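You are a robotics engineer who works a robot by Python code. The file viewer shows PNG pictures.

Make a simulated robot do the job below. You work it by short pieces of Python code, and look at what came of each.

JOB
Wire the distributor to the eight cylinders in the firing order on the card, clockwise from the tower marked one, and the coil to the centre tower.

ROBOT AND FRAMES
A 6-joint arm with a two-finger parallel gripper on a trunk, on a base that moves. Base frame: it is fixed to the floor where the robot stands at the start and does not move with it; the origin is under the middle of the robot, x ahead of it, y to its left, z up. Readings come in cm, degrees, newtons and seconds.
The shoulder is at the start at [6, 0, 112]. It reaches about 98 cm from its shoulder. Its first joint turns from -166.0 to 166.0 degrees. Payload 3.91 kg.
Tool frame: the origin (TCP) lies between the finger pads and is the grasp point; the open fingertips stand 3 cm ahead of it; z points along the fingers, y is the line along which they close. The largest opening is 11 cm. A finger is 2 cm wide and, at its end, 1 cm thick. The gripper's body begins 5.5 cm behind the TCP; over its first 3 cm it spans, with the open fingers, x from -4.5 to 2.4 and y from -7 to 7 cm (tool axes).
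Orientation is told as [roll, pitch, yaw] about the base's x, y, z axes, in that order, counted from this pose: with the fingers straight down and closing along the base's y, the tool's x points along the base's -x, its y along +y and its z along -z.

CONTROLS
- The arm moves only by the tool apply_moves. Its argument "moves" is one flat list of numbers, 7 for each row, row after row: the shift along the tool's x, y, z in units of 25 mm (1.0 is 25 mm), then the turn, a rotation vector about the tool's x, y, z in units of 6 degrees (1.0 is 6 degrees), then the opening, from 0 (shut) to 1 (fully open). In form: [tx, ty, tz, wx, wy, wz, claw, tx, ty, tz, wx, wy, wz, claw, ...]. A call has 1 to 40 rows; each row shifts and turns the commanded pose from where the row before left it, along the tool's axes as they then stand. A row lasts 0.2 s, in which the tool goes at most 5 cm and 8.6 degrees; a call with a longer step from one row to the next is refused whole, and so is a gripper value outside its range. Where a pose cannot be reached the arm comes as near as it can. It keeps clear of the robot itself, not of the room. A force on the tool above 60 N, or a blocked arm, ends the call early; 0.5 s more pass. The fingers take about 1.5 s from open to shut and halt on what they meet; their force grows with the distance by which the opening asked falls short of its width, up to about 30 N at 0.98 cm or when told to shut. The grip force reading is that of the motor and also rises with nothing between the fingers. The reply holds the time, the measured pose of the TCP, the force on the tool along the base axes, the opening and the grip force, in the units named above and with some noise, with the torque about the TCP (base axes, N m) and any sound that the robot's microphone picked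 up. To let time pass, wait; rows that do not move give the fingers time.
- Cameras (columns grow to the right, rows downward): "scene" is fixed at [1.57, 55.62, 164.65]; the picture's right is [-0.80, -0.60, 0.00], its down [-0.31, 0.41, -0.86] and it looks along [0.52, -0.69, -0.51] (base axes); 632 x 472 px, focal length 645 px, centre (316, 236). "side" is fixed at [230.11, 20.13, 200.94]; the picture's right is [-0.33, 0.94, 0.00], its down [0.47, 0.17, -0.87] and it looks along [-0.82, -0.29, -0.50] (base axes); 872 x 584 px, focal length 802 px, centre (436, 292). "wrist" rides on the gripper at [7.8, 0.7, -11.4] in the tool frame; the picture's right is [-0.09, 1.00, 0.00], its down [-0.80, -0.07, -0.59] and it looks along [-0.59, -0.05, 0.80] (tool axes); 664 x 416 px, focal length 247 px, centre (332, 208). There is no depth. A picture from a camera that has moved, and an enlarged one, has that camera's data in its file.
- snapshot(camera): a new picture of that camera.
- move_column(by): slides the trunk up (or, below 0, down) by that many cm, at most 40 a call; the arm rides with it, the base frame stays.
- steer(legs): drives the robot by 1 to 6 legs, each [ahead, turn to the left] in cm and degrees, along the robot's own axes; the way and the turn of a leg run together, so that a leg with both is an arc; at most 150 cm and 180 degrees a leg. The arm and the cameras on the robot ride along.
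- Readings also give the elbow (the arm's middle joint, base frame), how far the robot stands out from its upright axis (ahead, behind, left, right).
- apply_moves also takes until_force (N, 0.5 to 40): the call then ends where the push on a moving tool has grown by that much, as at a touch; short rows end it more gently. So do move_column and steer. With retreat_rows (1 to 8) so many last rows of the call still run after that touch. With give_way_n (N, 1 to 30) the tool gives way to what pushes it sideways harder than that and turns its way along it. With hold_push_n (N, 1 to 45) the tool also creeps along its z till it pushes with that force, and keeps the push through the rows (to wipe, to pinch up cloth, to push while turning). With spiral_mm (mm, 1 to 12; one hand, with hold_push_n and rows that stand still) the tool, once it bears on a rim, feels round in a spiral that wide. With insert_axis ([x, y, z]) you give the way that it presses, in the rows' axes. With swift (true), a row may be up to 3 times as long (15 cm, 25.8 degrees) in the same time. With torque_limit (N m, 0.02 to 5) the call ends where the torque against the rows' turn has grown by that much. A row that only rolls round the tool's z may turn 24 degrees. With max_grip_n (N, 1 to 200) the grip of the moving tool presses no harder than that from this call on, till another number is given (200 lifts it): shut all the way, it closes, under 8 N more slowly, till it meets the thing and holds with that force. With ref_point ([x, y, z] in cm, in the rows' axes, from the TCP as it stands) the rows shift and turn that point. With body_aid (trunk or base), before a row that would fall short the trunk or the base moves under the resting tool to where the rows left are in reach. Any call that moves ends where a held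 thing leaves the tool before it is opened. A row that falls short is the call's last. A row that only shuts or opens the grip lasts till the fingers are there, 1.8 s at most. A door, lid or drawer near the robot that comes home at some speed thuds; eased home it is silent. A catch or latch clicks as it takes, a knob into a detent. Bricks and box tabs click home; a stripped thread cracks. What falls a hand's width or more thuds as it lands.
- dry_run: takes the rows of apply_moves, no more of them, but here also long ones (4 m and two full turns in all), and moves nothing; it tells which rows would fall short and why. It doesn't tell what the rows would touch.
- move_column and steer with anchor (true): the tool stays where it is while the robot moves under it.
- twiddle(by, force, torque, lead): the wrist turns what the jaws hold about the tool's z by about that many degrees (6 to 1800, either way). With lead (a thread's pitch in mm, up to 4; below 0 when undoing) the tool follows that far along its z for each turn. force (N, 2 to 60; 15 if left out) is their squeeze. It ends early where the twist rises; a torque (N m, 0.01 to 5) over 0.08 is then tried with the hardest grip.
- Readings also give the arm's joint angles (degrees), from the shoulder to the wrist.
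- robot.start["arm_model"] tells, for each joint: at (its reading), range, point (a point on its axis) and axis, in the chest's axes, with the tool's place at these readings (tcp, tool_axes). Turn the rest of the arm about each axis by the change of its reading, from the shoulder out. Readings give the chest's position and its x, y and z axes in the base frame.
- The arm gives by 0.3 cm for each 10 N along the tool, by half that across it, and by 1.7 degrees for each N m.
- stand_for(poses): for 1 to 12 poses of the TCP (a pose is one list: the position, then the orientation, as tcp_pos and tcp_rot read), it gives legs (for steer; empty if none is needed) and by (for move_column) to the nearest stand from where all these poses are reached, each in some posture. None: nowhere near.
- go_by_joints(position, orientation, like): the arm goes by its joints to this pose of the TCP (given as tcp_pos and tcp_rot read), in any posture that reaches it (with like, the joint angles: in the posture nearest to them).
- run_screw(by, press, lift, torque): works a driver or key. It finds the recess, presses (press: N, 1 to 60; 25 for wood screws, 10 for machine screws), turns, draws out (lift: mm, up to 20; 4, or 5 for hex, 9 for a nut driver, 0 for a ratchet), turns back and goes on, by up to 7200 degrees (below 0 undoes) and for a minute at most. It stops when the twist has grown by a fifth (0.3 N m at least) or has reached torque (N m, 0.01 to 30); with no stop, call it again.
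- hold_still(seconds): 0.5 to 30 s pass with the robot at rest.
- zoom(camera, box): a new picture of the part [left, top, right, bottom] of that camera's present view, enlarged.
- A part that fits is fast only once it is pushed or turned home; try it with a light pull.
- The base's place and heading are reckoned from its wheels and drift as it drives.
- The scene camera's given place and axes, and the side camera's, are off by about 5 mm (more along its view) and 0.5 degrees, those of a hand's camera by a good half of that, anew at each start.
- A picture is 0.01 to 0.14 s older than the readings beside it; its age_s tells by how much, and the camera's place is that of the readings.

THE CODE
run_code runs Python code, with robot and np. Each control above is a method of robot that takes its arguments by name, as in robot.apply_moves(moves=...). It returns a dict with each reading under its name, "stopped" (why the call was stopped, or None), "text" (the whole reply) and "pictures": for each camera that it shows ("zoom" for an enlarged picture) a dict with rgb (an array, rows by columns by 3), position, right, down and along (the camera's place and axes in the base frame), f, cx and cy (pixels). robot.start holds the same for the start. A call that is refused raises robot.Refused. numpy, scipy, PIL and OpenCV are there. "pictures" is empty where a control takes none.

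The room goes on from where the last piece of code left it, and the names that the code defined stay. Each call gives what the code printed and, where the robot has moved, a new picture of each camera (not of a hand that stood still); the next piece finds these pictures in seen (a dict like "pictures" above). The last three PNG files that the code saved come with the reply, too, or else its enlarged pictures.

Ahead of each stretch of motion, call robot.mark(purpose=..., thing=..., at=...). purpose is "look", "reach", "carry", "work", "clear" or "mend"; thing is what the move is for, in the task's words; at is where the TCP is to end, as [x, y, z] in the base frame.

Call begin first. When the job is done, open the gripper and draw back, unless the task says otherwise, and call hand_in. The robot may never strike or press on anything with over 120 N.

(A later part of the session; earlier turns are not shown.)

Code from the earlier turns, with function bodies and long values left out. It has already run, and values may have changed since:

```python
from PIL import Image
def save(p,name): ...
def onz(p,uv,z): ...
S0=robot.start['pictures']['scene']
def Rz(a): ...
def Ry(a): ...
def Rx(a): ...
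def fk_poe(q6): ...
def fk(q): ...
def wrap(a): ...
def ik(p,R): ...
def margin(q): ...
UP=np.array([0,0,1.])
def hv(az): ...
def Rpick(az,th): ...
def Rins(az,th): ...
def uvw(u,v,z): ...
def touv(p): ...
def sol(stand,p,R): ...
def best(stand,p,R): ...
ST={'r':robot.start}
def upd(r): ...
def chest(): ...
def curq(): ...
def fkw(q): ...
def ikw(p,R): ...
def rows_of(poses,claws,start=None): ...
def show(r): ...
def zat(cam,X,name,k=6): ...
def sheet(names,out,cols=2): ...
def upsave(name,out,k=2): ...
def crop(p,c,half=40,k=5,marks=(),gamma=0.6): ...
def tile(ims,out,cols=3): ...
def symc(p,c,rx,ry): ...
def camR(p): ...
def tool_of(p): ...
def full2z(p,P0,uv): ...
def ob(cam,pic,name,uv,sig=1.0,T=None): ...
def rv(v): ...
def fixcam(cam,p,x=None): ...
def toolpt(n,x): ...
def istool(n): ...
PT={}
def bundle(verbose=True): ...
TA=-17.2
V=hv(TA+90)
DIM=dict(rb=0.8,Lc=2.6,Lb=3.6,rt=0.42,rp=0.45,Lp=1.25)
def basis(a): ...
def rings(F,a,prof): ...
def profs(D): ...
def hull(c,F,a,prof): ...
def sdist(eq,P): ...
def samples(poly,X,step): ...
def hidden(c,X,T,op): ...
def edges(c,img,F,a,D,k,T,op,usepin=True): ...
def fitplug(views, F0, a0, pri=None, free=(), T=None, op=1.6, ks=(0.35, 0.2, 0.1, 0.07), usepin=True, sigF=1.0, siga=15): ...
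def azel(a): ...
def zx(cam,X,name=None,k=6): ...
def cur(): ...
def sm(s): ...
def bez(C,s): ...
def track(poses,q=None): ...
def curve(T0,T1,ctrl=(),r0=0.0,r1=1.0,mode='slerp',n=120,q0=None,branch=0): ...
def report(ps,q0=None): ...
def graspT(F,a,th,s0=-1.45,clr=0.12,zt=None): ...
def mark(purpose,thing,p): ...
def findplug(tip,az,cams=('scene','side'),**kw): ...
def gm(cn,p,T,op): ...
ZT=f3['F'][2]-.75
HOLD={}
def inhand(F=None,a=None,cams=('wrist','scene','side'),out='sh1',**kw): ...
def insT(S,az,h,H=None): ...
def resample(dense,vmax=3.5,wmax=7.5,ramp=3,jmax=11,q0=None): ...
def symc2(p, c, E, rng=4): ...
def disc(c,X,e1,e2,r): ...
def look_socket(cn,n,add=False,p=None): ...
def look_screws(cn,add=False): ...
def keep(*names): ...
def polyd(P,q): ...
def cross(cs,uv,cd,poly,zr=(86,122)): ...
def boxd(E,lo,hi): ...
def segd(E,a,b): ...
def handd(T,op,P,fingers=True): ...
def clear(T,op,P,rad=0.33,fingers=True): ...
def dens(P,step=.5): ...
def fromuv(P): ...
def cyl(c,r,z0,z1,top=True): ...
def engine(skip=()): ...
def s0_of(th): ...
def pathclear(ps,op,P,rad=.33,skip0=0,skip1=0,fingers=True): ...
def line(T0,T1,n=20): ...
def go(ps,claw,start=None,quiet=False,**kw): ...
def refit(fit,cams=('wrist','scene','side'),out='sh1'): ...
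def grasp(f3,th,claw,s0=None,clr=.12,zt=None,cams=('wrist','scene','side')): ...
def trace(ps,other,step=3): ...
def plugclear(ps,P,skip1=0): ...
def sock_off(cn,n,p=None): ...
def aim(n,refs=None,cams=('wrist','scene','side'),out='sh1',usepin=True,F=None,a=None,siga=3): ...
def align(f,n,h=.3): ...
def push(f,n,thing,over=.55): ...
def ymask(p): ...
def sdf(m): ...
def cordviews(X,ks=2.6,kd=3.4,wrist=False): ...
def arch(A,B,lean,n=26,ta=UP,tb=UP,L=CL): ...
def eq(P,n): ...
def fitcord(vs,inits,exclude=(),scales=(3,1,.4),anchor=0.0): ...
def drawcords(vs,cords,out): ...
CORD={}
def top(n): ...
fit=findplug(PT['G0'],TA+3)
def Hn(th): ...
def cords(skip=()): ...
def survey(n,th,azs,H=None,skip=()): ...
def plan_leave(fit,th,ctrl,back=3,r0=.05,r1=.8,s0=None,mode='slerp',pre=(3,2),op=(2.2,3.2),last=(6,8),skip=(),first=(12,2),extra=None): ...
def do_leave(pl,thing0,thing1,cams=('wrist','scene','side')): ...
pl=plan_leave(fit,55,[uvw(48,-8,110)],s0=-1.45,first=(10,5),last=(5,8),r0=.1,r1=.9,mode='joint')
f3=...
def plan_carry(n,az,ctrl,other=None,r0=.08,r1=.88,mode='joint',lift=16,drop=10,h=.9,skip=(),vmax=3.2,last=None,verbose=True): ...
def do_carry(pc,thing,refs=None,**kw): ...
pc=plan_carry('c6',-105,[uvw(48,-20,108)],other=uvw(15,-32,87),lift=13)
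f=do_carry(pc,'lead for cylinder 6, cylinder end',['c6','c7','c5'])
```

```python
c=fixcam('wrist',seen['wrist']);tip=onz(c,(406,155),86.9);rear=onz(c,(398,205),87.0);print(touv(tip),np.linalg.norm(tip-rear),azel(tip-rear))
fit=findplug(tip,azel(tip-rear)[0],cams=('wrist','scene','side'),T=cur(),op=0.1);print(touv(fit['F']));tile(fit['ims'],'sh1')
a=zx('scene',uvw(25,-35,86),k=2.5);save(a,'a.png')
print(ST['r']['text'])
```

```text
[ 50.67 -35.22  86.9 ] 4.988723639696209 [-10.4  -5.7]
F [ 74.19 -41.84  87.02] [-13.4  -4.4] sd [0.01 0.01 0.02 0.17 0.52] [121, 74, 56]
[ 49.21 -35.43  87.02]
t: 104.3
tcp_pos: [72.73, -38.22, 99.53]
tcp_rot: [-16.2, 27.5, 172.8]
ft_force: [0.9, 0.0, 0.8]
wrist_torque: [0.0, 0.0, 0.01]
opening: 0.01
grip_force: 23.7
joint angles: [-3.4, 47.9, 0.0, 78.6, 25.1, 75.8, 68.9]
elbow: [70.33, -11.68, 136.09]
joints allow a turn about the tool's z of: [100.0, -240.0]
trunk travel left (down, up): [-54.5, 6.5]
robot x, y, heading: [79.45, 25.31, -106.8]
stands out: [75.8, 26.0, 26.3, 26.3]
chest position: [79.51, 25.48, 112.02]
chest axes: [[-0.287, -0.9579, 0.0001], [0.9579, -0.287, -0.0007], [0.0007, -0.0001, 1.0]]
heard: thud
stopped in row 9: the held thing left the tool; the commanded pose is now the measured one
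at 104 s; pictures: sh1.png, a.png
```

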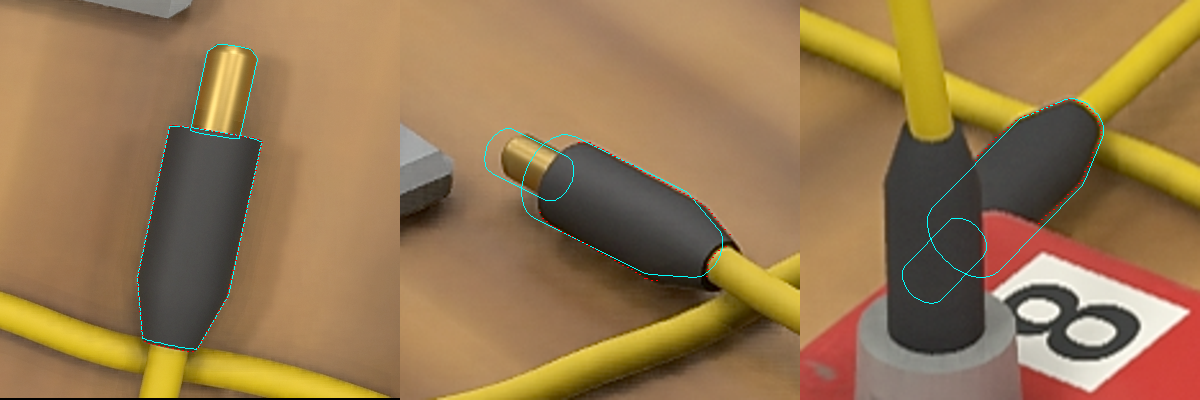

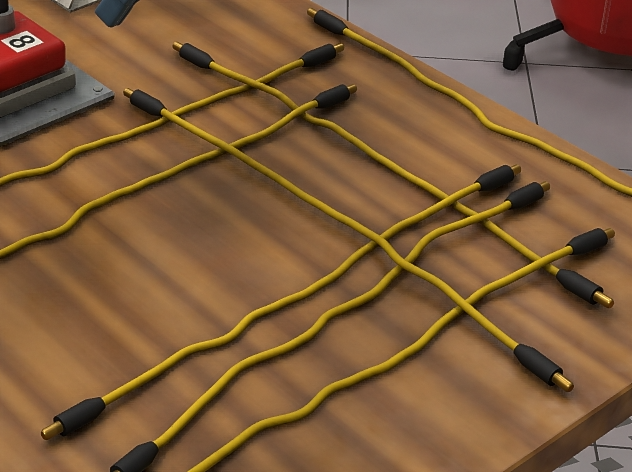

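```python
fit=findplug(fit['F']+fit['a']*1.42,azel(fit['a'])[0]);
Tg=graspT(fit['F'],fit['a'],50,s0_of(50));Tpre=(Tg[0]-Tg[1][:,2]*2+UP*2.5,Tg[1])
ps=resample(curve(cur(),Tpre,[Tpre[0]+UP*4],0,.9));report(ps);print(pathclear(ps,3.2,engine(),0),pathclear(ps,3.2,cords()))
mark('mend','lead for cylinder 6, dropped plug',Tg[0])
r=go(ps+[ps[-1]]*2,3.2/11)
f3=refit(fit);fw=fitplug([('wrist',zx('wrist',fit['F'],k=3.5))],fit['F'],fit['a'],usepin=False,T=cur(),op=3.2);print('wrist only',fw['F']-fit['F'],azel(fw['a']))
```

```text
F [ 73.96 -41.97  86.89] [-13.3  -2.6] sd [0.02 0.04 0.03 0.88 0.86] [97, 56]
rows 7 margin 39.9 min|q5| 65.7 max dq [2. 2. 2. 7. 2. 6.] end [ 6. 55. 85. 56. 66. 44.]
((7.8, 'fing'), 0) ((11.2, 'fing'), 0)
t 106.2 stop None err [-0.16 -0.23 -0.14] [ 0.06 -0.18 -0.28] F [-0.8, 0.2, 0.6] Tq [0.02, 0.02, 0.01] open 3.18 0.1 None
moved [ 0.1  -0.14 -0.1 ] F [ 74.06 -42.11  86.79] [-13.4  -2.4] [112, 92, 49] [0.01 0.01 0.01 0.2  0.45]
wrist only [ 0.06 -0.14  0.06] [-13.5  -0. ]
at 106 s; pictures: scene, wrist, side, sh1.png, wz.png
```

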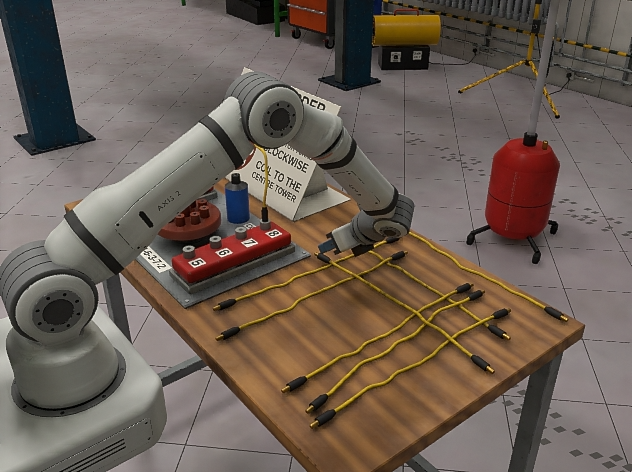

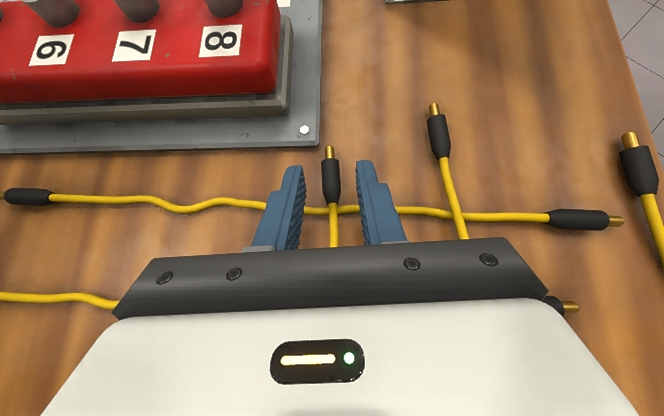

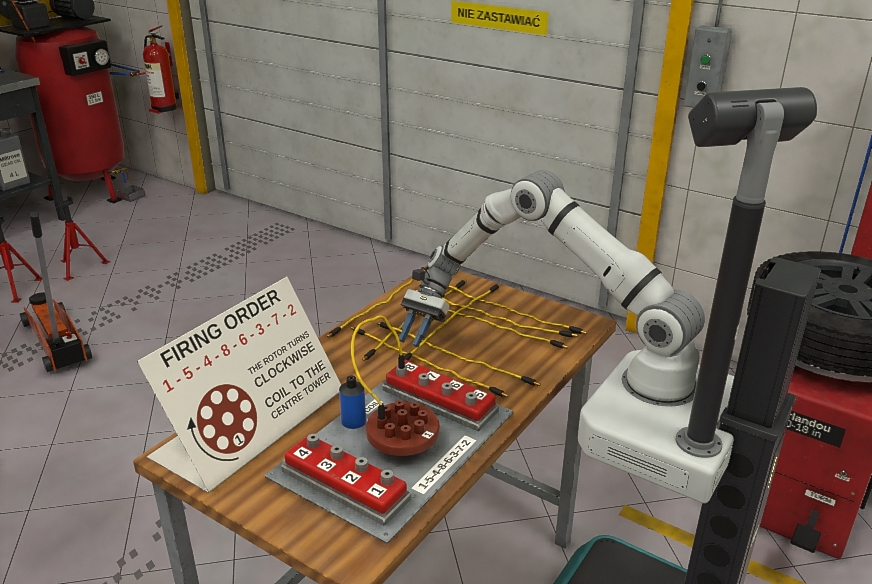

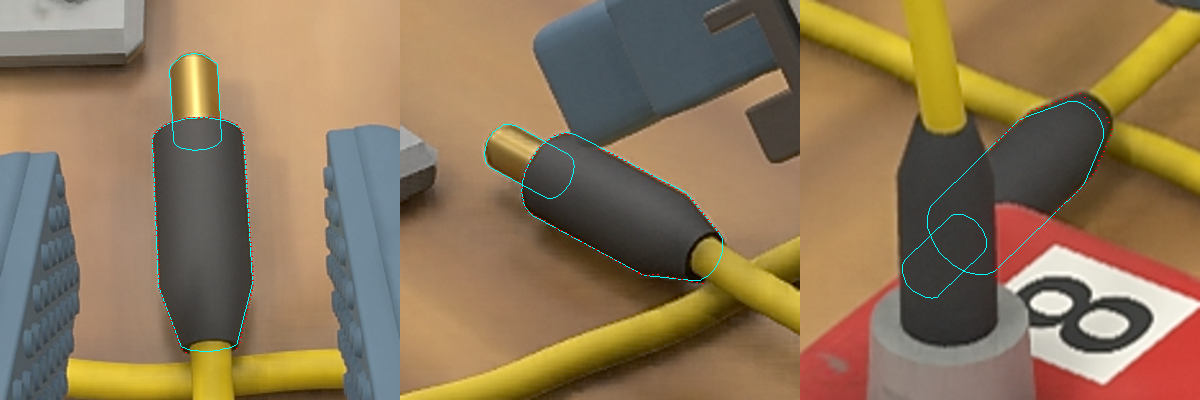

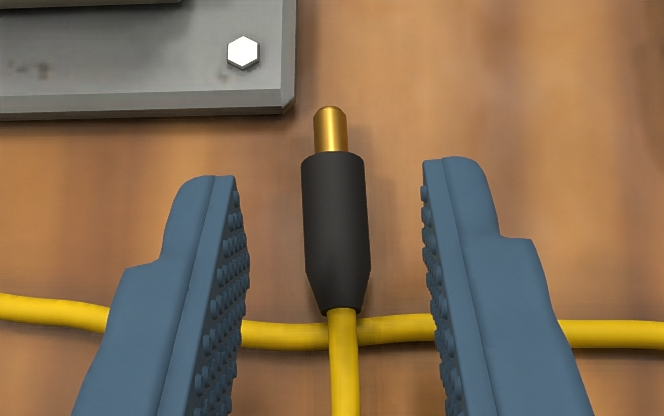

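```python
f=grasp(f3,50,3.2/11)
w0=robot.zoom(camera='wrist',box=[275,130,385,250])['pictures']['zoom']
T0=cur();mark('carry','lead for cylinder 6, cylinder end',insT(PT['c6'],TA-105,0)[0])
r=go([(T0[0]+UP*z,T0[1]) for z in (.6,1.8,3.2,4)],0)
w1=robot.zoom(camera='wrist',box=[275,130,385,250])['pictures']['zoom']
g=inhand(out='sh2');tile([Image.fromarray(w0['rgb']),Image.fromarray(w1['rgb'])],'sh3')
```

```text
t 108.3 stop None err [ 0.19  0.18 -0.01] [ 0.12 -0.34 -0.16] F [-1.3, 0.0, 1.7] Tq [-0.03, -0.02, -0.05] open 3.18 0.0 None
open 1.32 29.8 [-0.8, -0.6, 1.0]
in hand F [ 0.54 -0.03  3.87] tilt 53.1 yaw -0.6 sd [0.01 0.01 0.04 0.22 1.  ] [53, 0, 18]
moved [0.14 0.15 0.18] [-12.5  -2.9]
t 110.3 stop None err [ 0.12  0.05 -0.29] [ 0.1   0.1  -0.01] F [-1.0, 0.2, -0.2] Tq [-0.02, 0.02, -0.01] open 1.32 30.2 None
in hand F [ 0.66 -0.01  3.61] tilt 52.7 yaw -0.3 sd [0.01 0.01 0.02 0.22 0.68] [49, 5, 44]
at 110 s; pictures: scene, wrist, side, sh1.png, sh2.png, sh3.png
```

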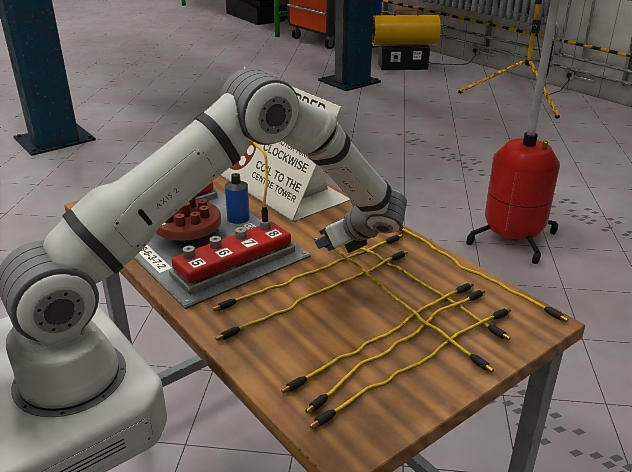

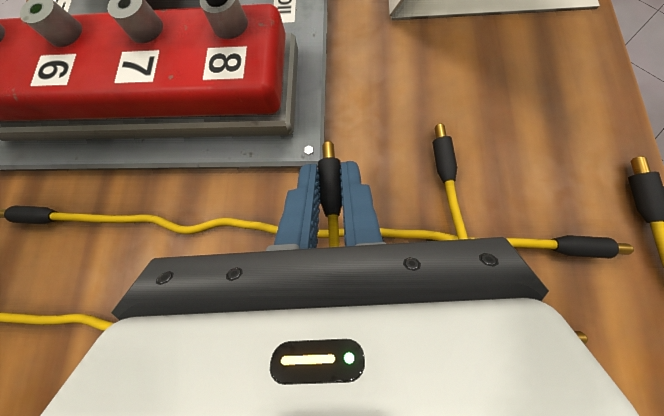

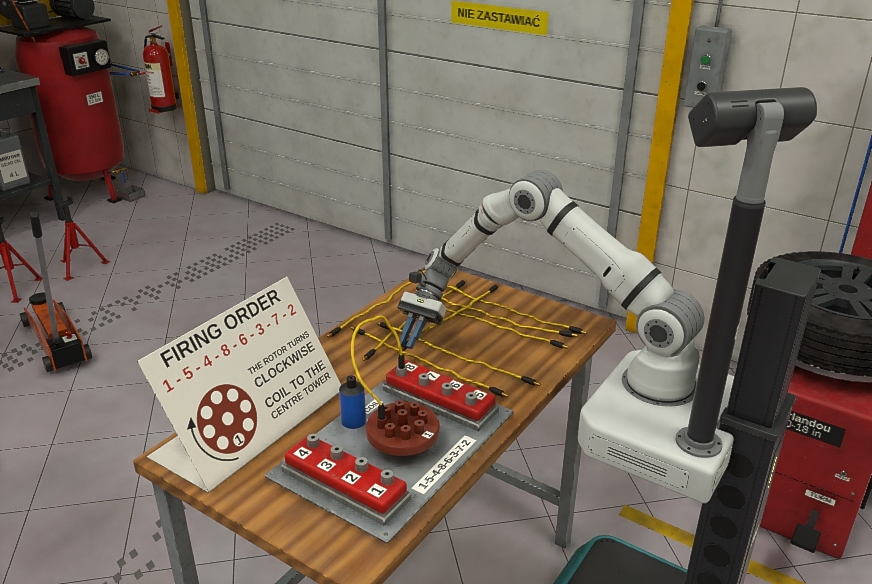

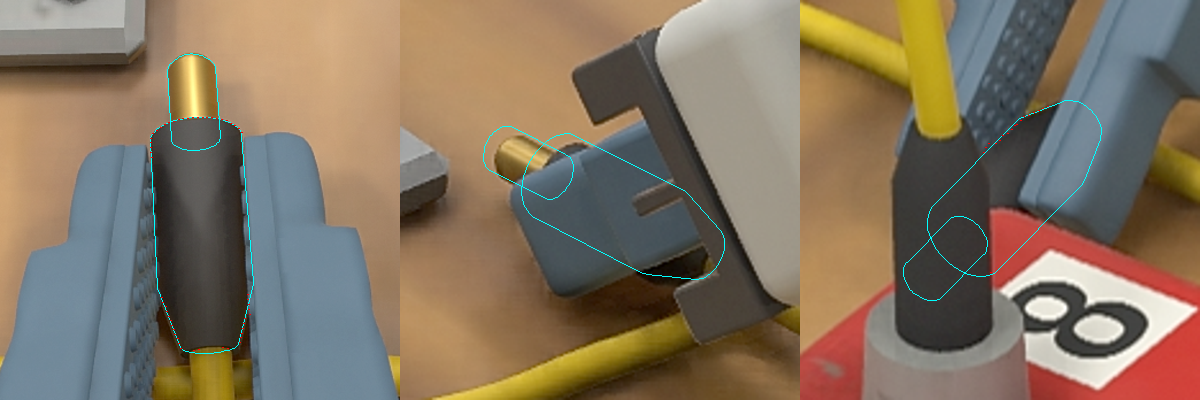

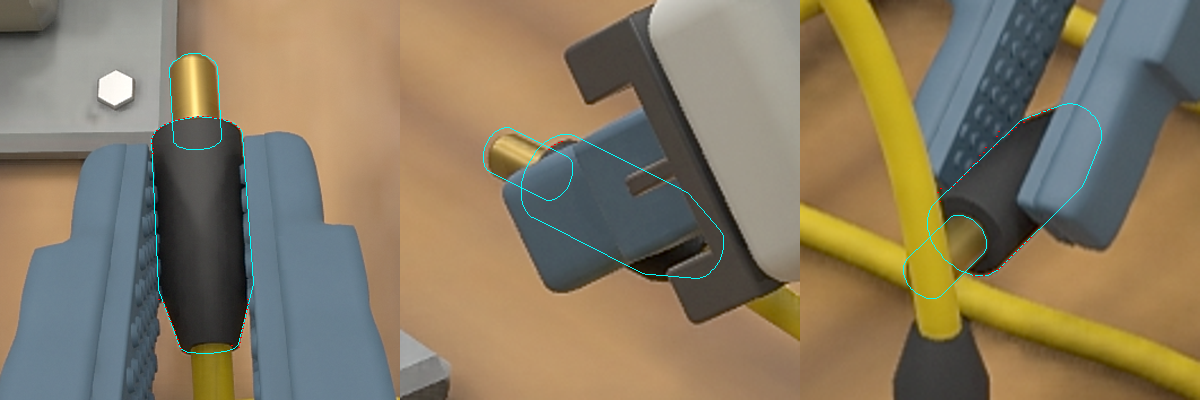

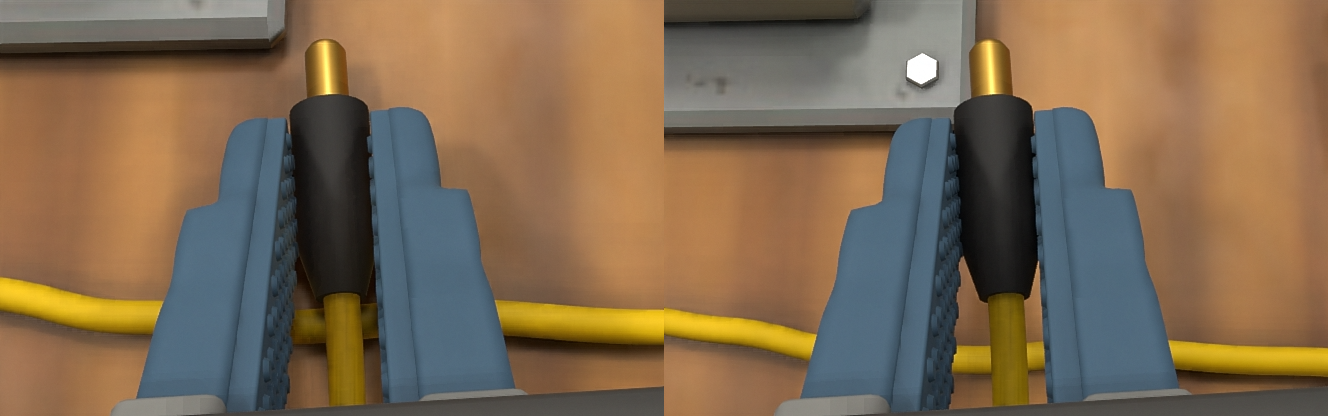

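```python
HOLD.update(F=g['Ft'],a=g['at'])
pc=plan_carry('c6',-105,[uvw(48,-20,108)],lift=9,r0=0.02,vmax=2.6)
def do_carry(pc,thing,refs=None,**kw):
    mark('carry',thing,pc['Te'][0]);r=go(pc['ps']+[pc['ps'][-1]],0)
    if r['stopped']: return None
    return aim(pc['n'],refs,**kw)
if pc['ok']:
    f=do_carry(pc,'lead for cylinder 6, cylinder end',['c6','c7','c5'])
    if f: f_=aim('c6',cams=('scene','side'),out='sh2',F=f['F'],a=f['a'])
```

```text
rows 23 margin 16.4 min|q5| 33.0 max dq [ 3.  3.  5. 10.  4.  8.] end [-47.  23. 131. -79.  33. 134.]
cords ((4.5, 'body'), 11) engine ((2.6, 'fing'), 22) plug-eng (3.0, 20) plug-cords (9.3, 5)
seated: eng (2.2, 'fing') cords (11.4, 'fing') [-47.  26. 131. -85.  33. 141.]
t 115.4 stop None err [-0.05 -0.18 -0.25] [-0.08  0.2  -0.48] F [-0.5, -0.3, -1.2] Tq [0.03, -0.03, 0.01] open 1.31 29.9 None
ref [(array([ 0.01, -0.01]), np.float64(0.33)), (array([0.18, 0.38]), np.float64(1.02)), (array([0.06, 0.01]), np.float64(0.04))]
in hand [ 0.74 -0.02  3.57] 48.7 tip-socket [-0.03  0.02  0.65] lean [1.4 3.6] [77, 65, 37] [0.01 0.01 0.01 0.23 0.18]
in hand [ 0.76 -0.    3.56] 48.1 tip-socket [0.02 0.02 0.66] lean [1.5 4.2] [63, 40] [0.01 0.01 0.01 0.55 0.59]
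at 117 s; pictures: scene, wrist, side, sh1.png, sh2.png
```

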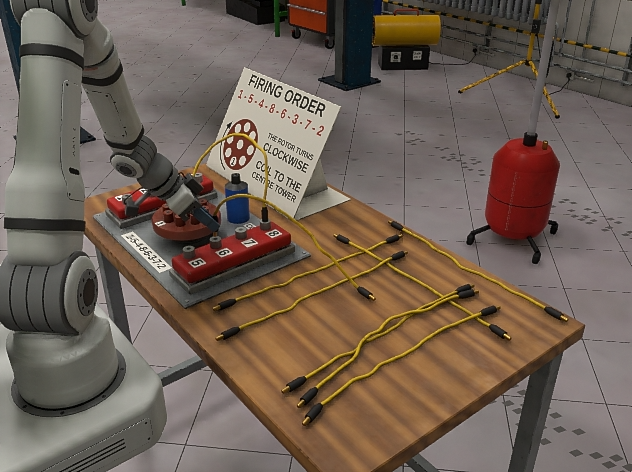

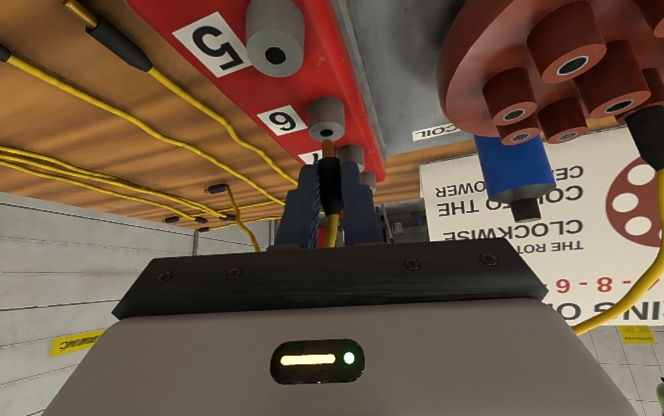

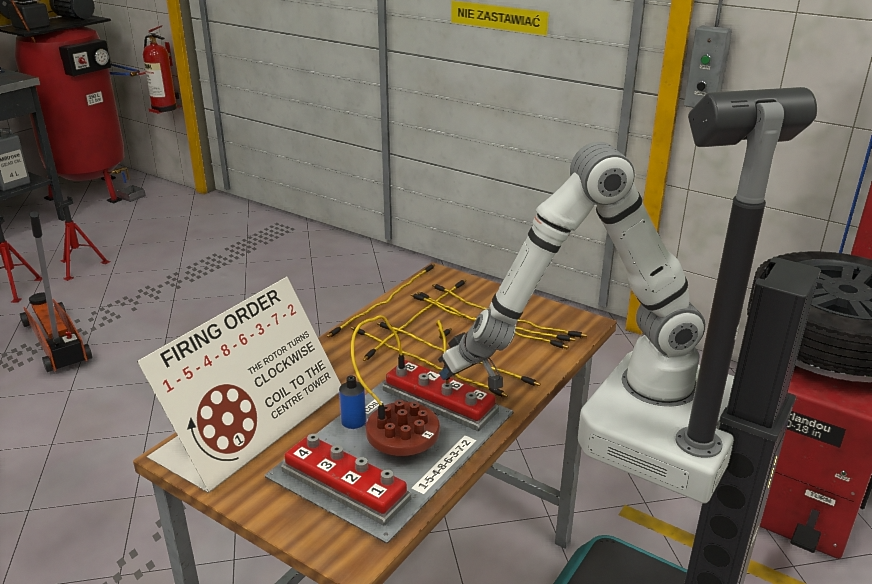

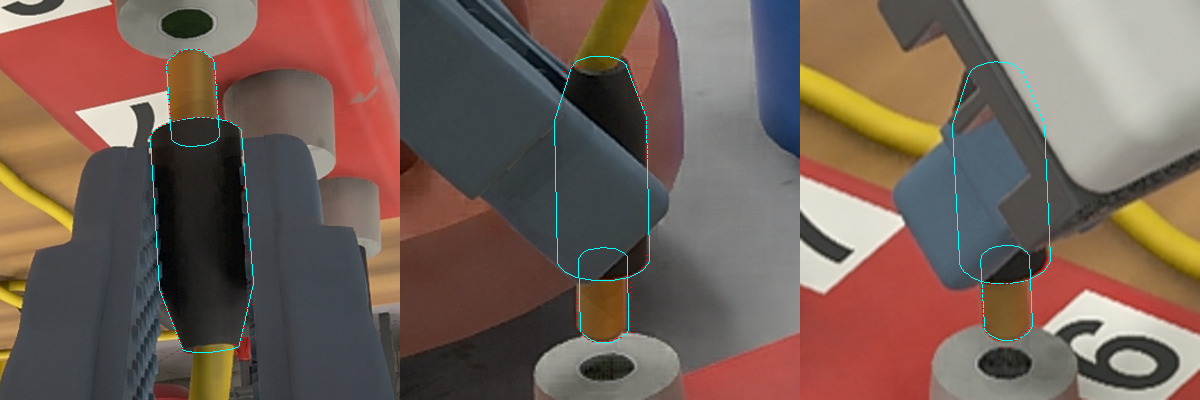

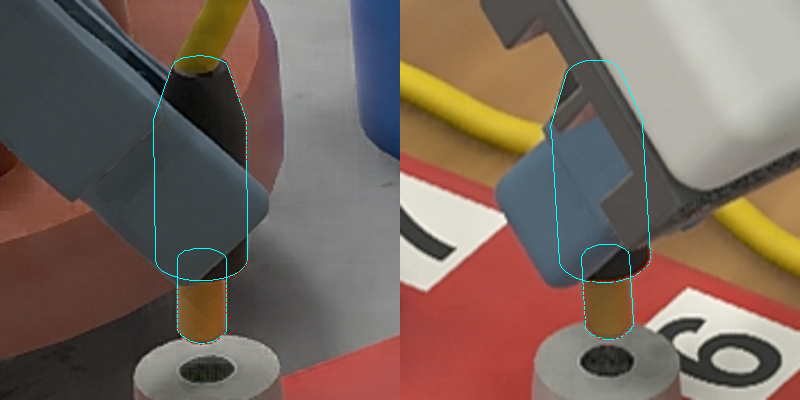

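```python
def seat(f,n,thing,refs=None,**kw):
    align(f,n);f=aim(n,refs,out='sh2',**kw)
    if np.linalg.norm((f['tip']-PT[n])[:2])<.2 and np.degrees(np.linalg.norm(f['a'][:2]))<2.5: return push(f,n,thing),f
    print('NOT ALIGNED');return False,f
ok,f=seat(f,'c6','push plug into cylinder 6',['c6','c5'])
```

```text
t 117.5 stop None err [0.03 0.05 0.06] [ 0.24 -0.07  0.11] F [0.1, 0.3, -0.8] Tq [-0.03, -0.05, -0.01] open 1.31 29.9 None
ref [(array([ 0.02, -0.05]), np.float64(0.42)), (array([ 0.04, -0.05]), np.float64(0.04))]
in hand [ 0.73 -0.03  3.65] 48.3 tip-socket [-0.01  0.01  0.36] lean [0.4 0.5] [77, 68, 30] [0.01 0.01 0.01 0.19 0.16]
t 118.6 stop None err [-0.01  0.02  0.23] [-0.12  0.27 -0.12] F [-3.2, 0.8, 2.2] Tq [0.03, 0.08, -0.02] open 1.31 29.5 None
t 120.2 stop None err [0.09 0.12 0.54] [-0.62  0.51 -0.21] F [-2.5, 2.4, 15.2] Tq [-0.17, 0.21, -0.09] open 1.31 30.5 snap
in hand F [ 0.7  -0.05  3.73] tilt 47.5 yaw -0.9 sd [0.01 0.02 0.01 0.44 0.32] [61, 46, 3]
face [ 0.02  0.03 -0.07] [ 66.7 -89.3] SNAP
at 120 s; pictures: scene, wrist, side, sh2.png, sh1.png
```

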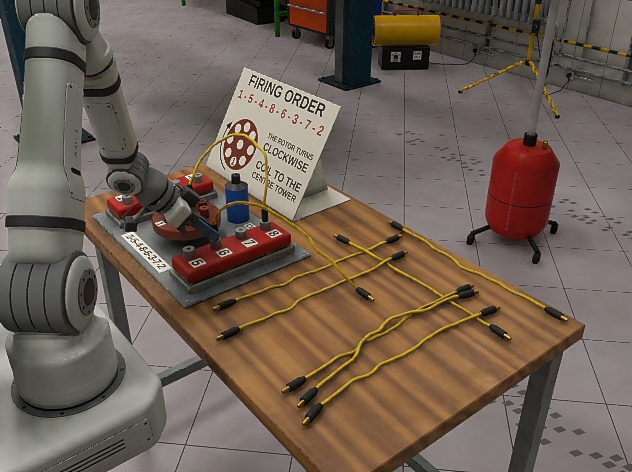

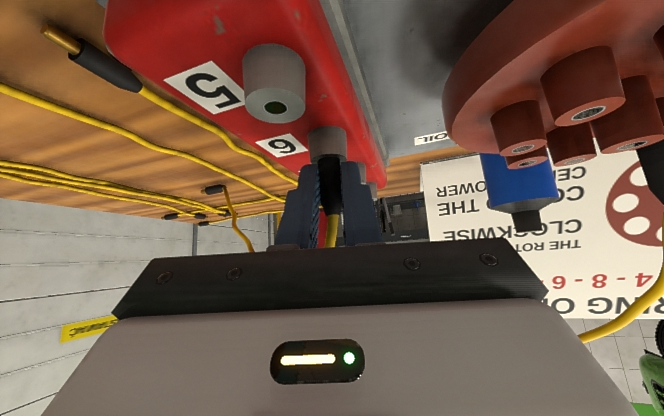

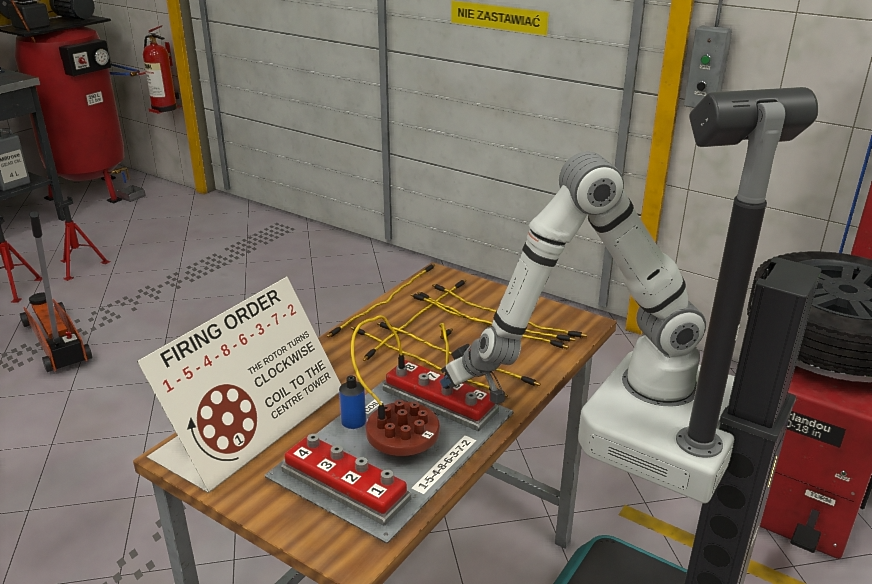

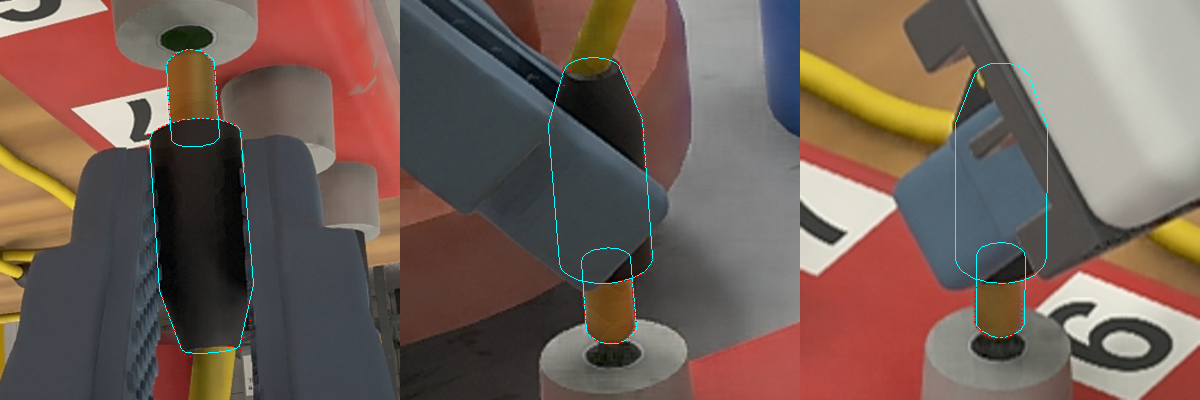

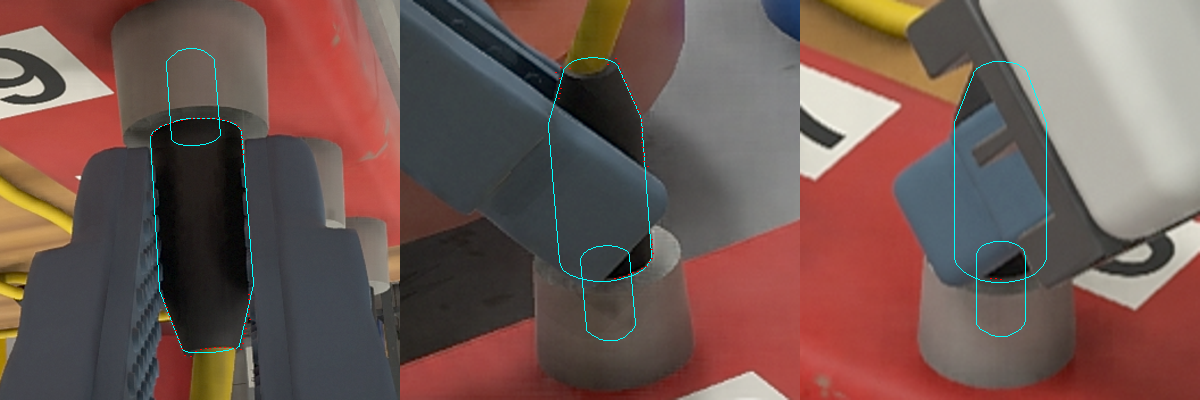

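```python
def plug_from_scene(tip_uv,rear_uv,pic=None,z=86.8,**kw):
    c=fixcam('scene',pic or S0);tip=onz(c,tip_uv,z);rear=onz(c,rear_uv,z+.1);az=azel(tip-rear)[0];mid=(tip+rear)/2
    fit=findplug(mid+hv(az)*2.46,az,ks=(.6,.35,.2,.1,.07),**kw);print('uv',touv(fit['F']),'az',wrap(azel(fit['a'])[0]-TA));tile(fit['ims'],'sh1');return fit
def trail(n,fit,key,X=None):
    B=fit['F']-fit['a']*3.5;A=top(n);vs=cordviews((A+B)/2+UP*5)
    P,sc=fitcord(vs,[arch(A,B,l,tb=-fit['a']*.5+UP*.5) for l in (-30,0,30)],exclude=[P for k,P in CORD.items() if k!=key]);CORD[key]=P;print(sc,touv(P)[::3].round(1).tolist());drawcords(vs,CORD,'sh2')
    for th in (25,30,35,40,45):
        Tg=graspT(fit['F'],fit['a'],th,s0_of(th));o=handd(Tg,2.8,dens(P)[:-3]);s=ikw(*Tg);print(th,{k:round(float(v.min())-.33,1) for k,v in o.items()},'eng',clear(Tg,3,engine(),0),s[0].round(0) if s else None)
fit=plug_from_scene((374,299),(356,288));trail('c6',fit,'6')
```

```text
F [ 56.95 -34.92  86.84] [163.1   0.1] sd [0.02 0.02 0.02 0.63 0.62] [99, 56]
uv [ 30.69 -33.92  86.84] az -179.70000000000005
[27, 27, 74] [[59.4, -15.5, 97.4], [57.5, -16.9, 101.7], [54.2, -19.8, 103.4], [50.5, -22.8, 102.6], [47.0, -25.3, 100.5], [43.7, -27.5, 97.9], [40.5, -29.1, 94.6], [37.3, -31.1, 91.7], [34.7, -33.0, 88.1]]
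25 {'fing': 0.5, 'body': 0.5, 'box': 1.5, 'flange': 4.0, 'wrist': 5.4, 'cam': 8.5} eng (13.8, 'box') [ -7.  50.  92. -35.  47. -57.]
30 {'fing': 0.3, 'body': -0.1, 'box': 1.4, 'flange': 3.2, 'wrist': 4.4, 'cam': 7.6} eng (12.4, 'wrist') [ -9.  52.  91. -40.  50. -52.]
35 {'fing': -0.0, 'body': -0.7, 'box': 1.4, 'flange': 2.5, 'wrist': 3.6, 'cam': 6.6} eng (10.5, 'wrist') [-10.  53.  90. -44.  54. -47.]
40 {'fing': -0.4, 'body': -1.4, 'box': 1.6, 'flange': 2.0, 'wrist': 2.9, 'cam': 5.7} eng (8.7, 'wrist') [-12.  54.  89. -48.  58. -44.]
45 {'fing': -0.8, 'body': -2.2, 'box': 2.1, 'flange': 1.7, 'wrist': 2.6, 'cam': 5.0} eng (6.9, 'wrist') [-13.  56.  88. -52.  61. -41.]
at 120 s; pictures: sh1.png, sh2.png
```

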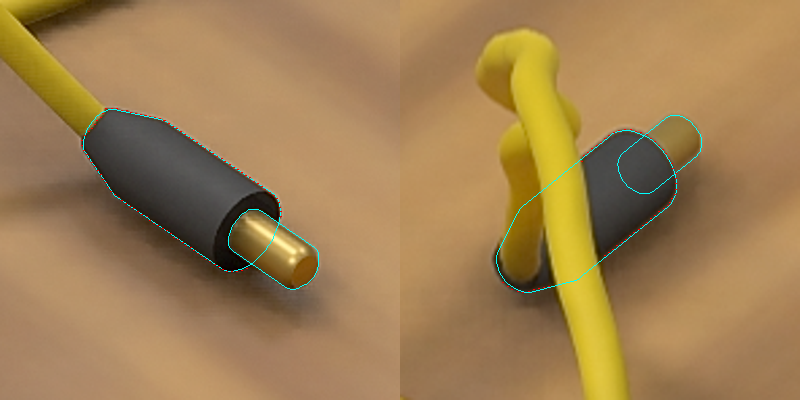

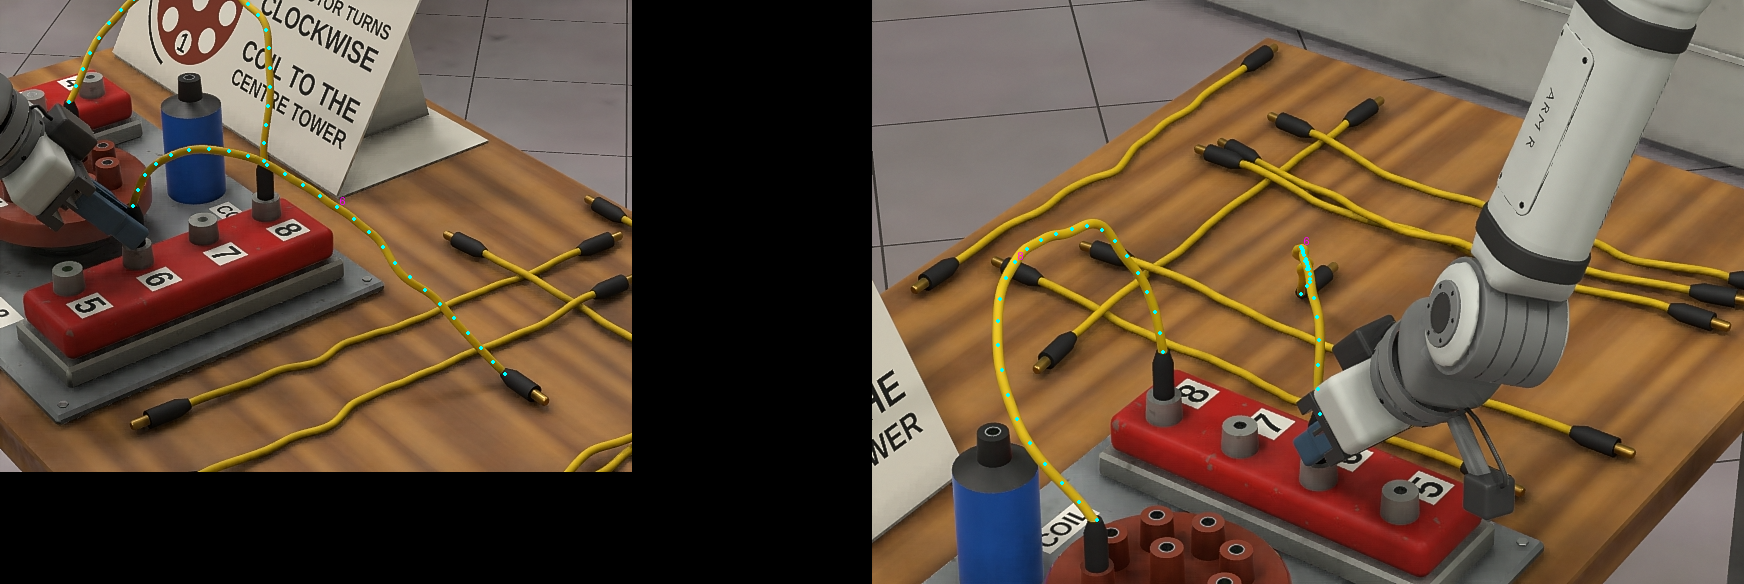

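```python
pl=plan_leave(fit,29,[uvw(34,-18,116)],op=(2.3,3.0),mode='joint',first=(10,3))
if pl['ok']: f3=do_leave(pl,'lead for cylinder 6, cylinder end','lead for cylinder 6, distributor end')
```

```text
rows 26 margin 12.5 min|q5| 36.2 max dq [ 2.  5.  4.  5.  2. 11.] end [-10.  47.  91. -36.  54. -55.]
cords ((1.5, 'fing'), 25) engine ((3.4, 'fing'), 3) end cords (-0.0, 'body') end eng (12.8, 'wrist')
[[-49.0, 26.0, 132.0, -89.0, 36.0, 147.0], [-47.0, 12.0, 134.0, -68.0, 42.0, 106.0], [-36.0, 12.0, 128.0, -57.0, 49.0, 53.0], [-24.0, 18.0, 116.0, -46.0, 55.0, -0.0], [-13.0, 32.0, 99.0, -35.0, 60.0, -51.0], [-10.0, 47.0, 91.0, -36.0, 54.0, -55.0]]
t 121.5 stop None err [0.03 0.09 0.01] [-0.27  0.17 -0.19] F [1.1, -0.1, 0.4] Tq [0.0, -0.01, -0.02] open 2.35 0.1 None
t 127.3 stop None err [ 0.12 -0.22  0.17] [-0.2   0.13  0.24] F [-0.4, 0.2, -0.6] Tq [0.0, -0.02, -0.01] open 3.03 0.1 None
moved [ 0.01 -0.16 -0.17] F [ 56.96 -35.09  86.66] [163.2  -1.2] [121, 99, 56] [0.01 0.01 0.01 0.21 0.43]
at 127 s; pictures: scene, wrist, side, sh1.png, wz.png
```

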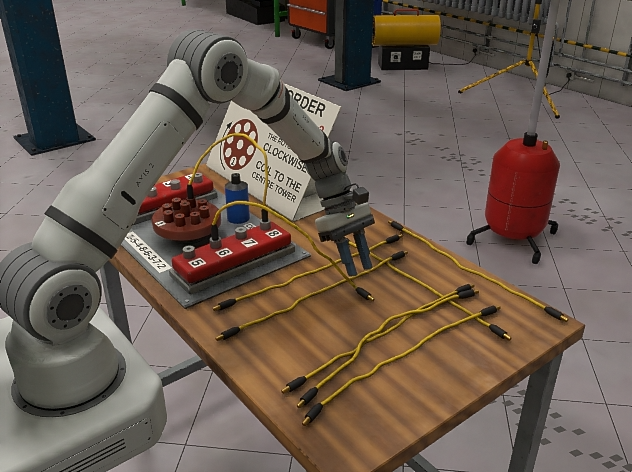

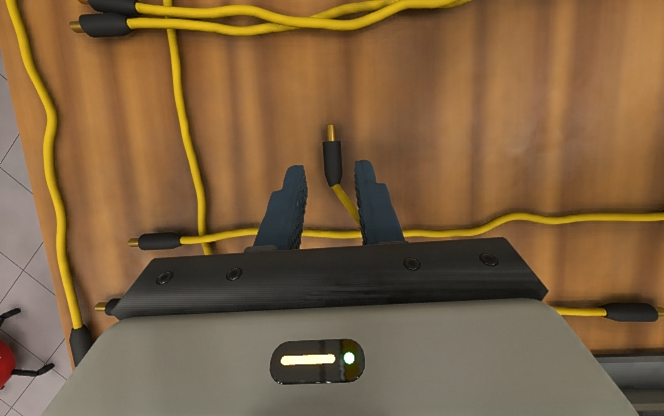

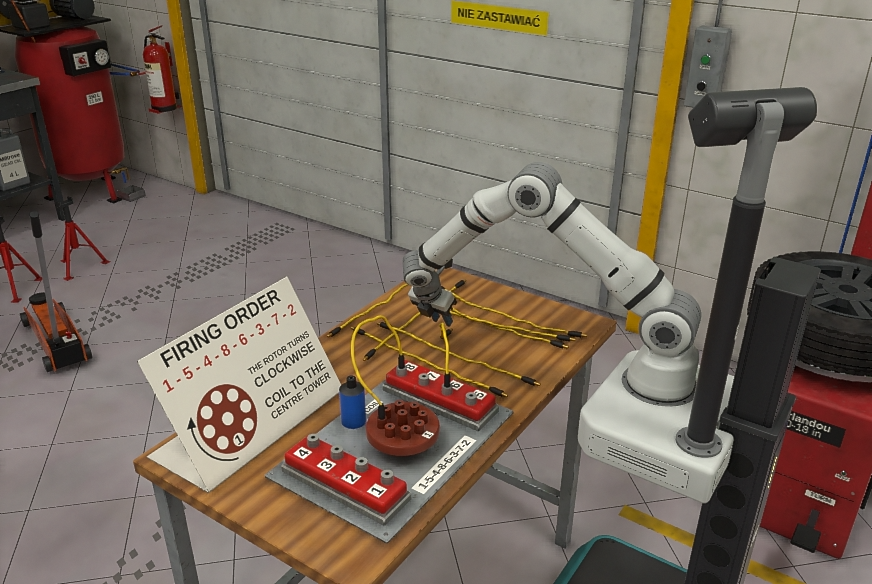

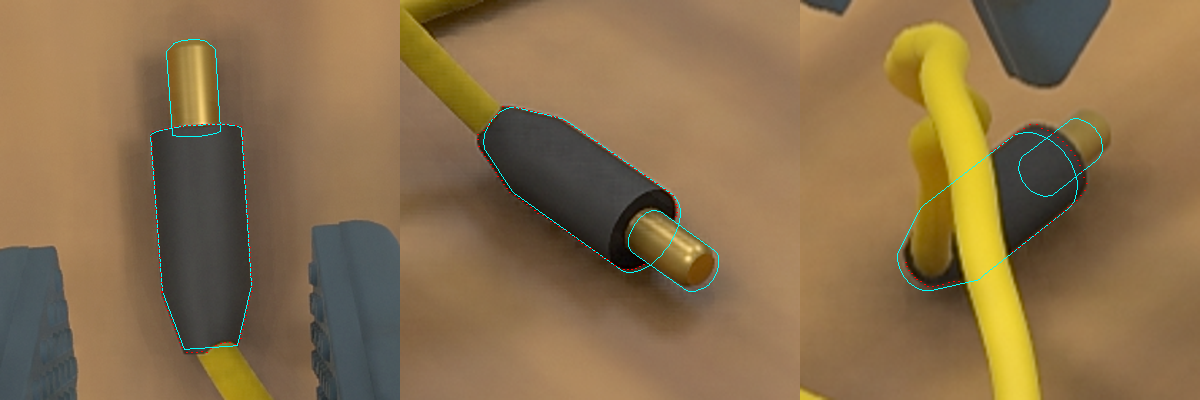

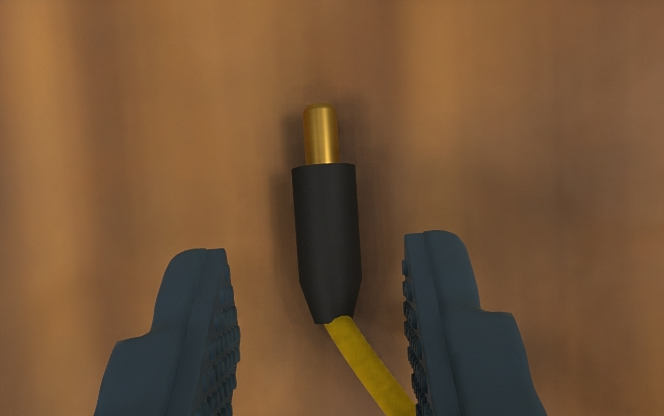

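```python
def grasp(f3,th,op,s0=None,depth=.72,cams=('wrist','scene','side')):
    az=azel(f3['a'])[0];R=Rpick(az,th);c=f3['F']+f3['a']*(s0_of(th) if s0 is None else s0);c[2]=max(c[2]-depth,ZT-.1)
    Tg=(c-R@np.array([-0.97,0,3]),R)
    ps=resample(curve(cur(),Tg,[Tg[0]+UP*1.5],0,.7),1.2,ramp=2)
    r=go(ps,op/11,until_force=3.5)
    if r['stopped'] and np.linalg.norm(cur()[0]-Tg[0])>.45: print('STOPPED');return None
    r=upd(robot.apply_moves(moves=[0,0,0,0,0,0,0]));print('open',r['opening'],r['grip_force'],r['ft_force'])
    f=inhand(f3['F'],f3['a'],cams=cams,siga=1.0);HOLD.update(F=f['Ft'],a=f['at']);print('moved',f['F']-f3['F'],azel(f['a']))
    return f
f=grasp(f3,29,3.0)
pc=plan_carry('T6',-84,[uvw(42,-14,120),uvw(68,-8,114)],other='c6',lift=20,r0=.12,r1=.9,skip=('6',),drop=7,last=V*3,mode='slerp',vmax=3.0)
```

```text
t 130.2 stop stopped in row 6: the force on the tool changed by as much as was asked; the commanded pose now lies on the row's line, as far along as the tool got err [0.   0.05 0.09] [-0.18  0.26 -0.33] F [-0.7, 0.5, -0.2] Tq [0.04, 0.01, -0.01] open 3.03 0.0 None
open 1.35 30.4 [1.2, 0.2, 0.2]
in hand F [ 1.1  -0.01  3.45] tilt 31.4 yaw -0.1 sd [0.01 0.01 0.02 0.26 0.66] [58, 38, 16]
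moved [0.01 0.05 0.03] [163.   -2.2]
rows 32 margin 14.1 min|q5| 20.2 max dq [ 3.  5.  4.  8.  5. 11.] end [ -56.   36.  118. -112.   45.  152.]
cords ((1.2, 'fing'), 30) engine ((0.8, 'fing'), 31) plug-eng (2.2, 29) plug-cords (2.5, 30)
seated: eng (0.4, 'fing') cords (0.6, 'fing') [ -56.   39.  118. -115.   46.  155.]
[ 31. -34.  88.] pin az/el -180 -2 tool -180 -61 span 33 other in tool [-17.  18. -24.]
[ 32. -32.  97.] pin az/el 178 -4 tool -178 -63 span 29 other in tool [-20.  17. -14.]
[ 38. -26. 105.] pin az/el 167 -20 tool -149 -74 span 23 other in tool [-16.  16.  -0.]
[ 48. -20. 109.] pin az/el 156 -43 tool -92 -68 span 18 other in tool [-4. 13.  8.]
[ 54. -17. 109.] pin az/el 150 -57 tool -82 -57 span 16 other in tool [3. 7. 9.]
[ 59. -16. 109.] pin az/el 146 -66 tool -80 -50 span 15 other in tool [5. 2. 8.]
[ 65. -16. 108.] pin az/el 143 -77 tool -81 -41 span 15 other in tool [ 7. -4.  6.]
code23:86: RuntimeWarning: invalid value encountered in arcsin
  def azel(a): return np.round([np.degrees(np.arctan2(a[1],a[0])),np.degrees(np.arcsin(a[2]))],1)
Traceback (most recent call last):
  File "code59", line 12, in <module>
    pc=plan_carry('T6',-84,[uvw(42,-14,120),uvw(68,-8,114)],other='c6',lift=20,r0=.12,r1=.9,skip=('6',),drop=7,last=V*3,mode='slerp',vmax=3.0)
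  File "code50", line 8, in plan_carry
    if other is not None and verbose: trace(ps,other,4)
                                      ~~~~~^^^^^^^^^^^^
  File "code41", line 7, in trace
    print(touv(F).round(0),'pin az/el',round(wrap(e[0]-TA)),round(e[1]),'tool',round(wrap(z[0]-TA)),round(z[1]),'span',round(np.linalg.norm(rear-o)),'other in tool',(T[1].T@(o+UP*5-T[0])).round(0))
                                                            ~~~~~^^^^^^
ValueError: cannot convert float NaN to integer
at 131 s; pictures: scene, wrist, side, sh1.png
```

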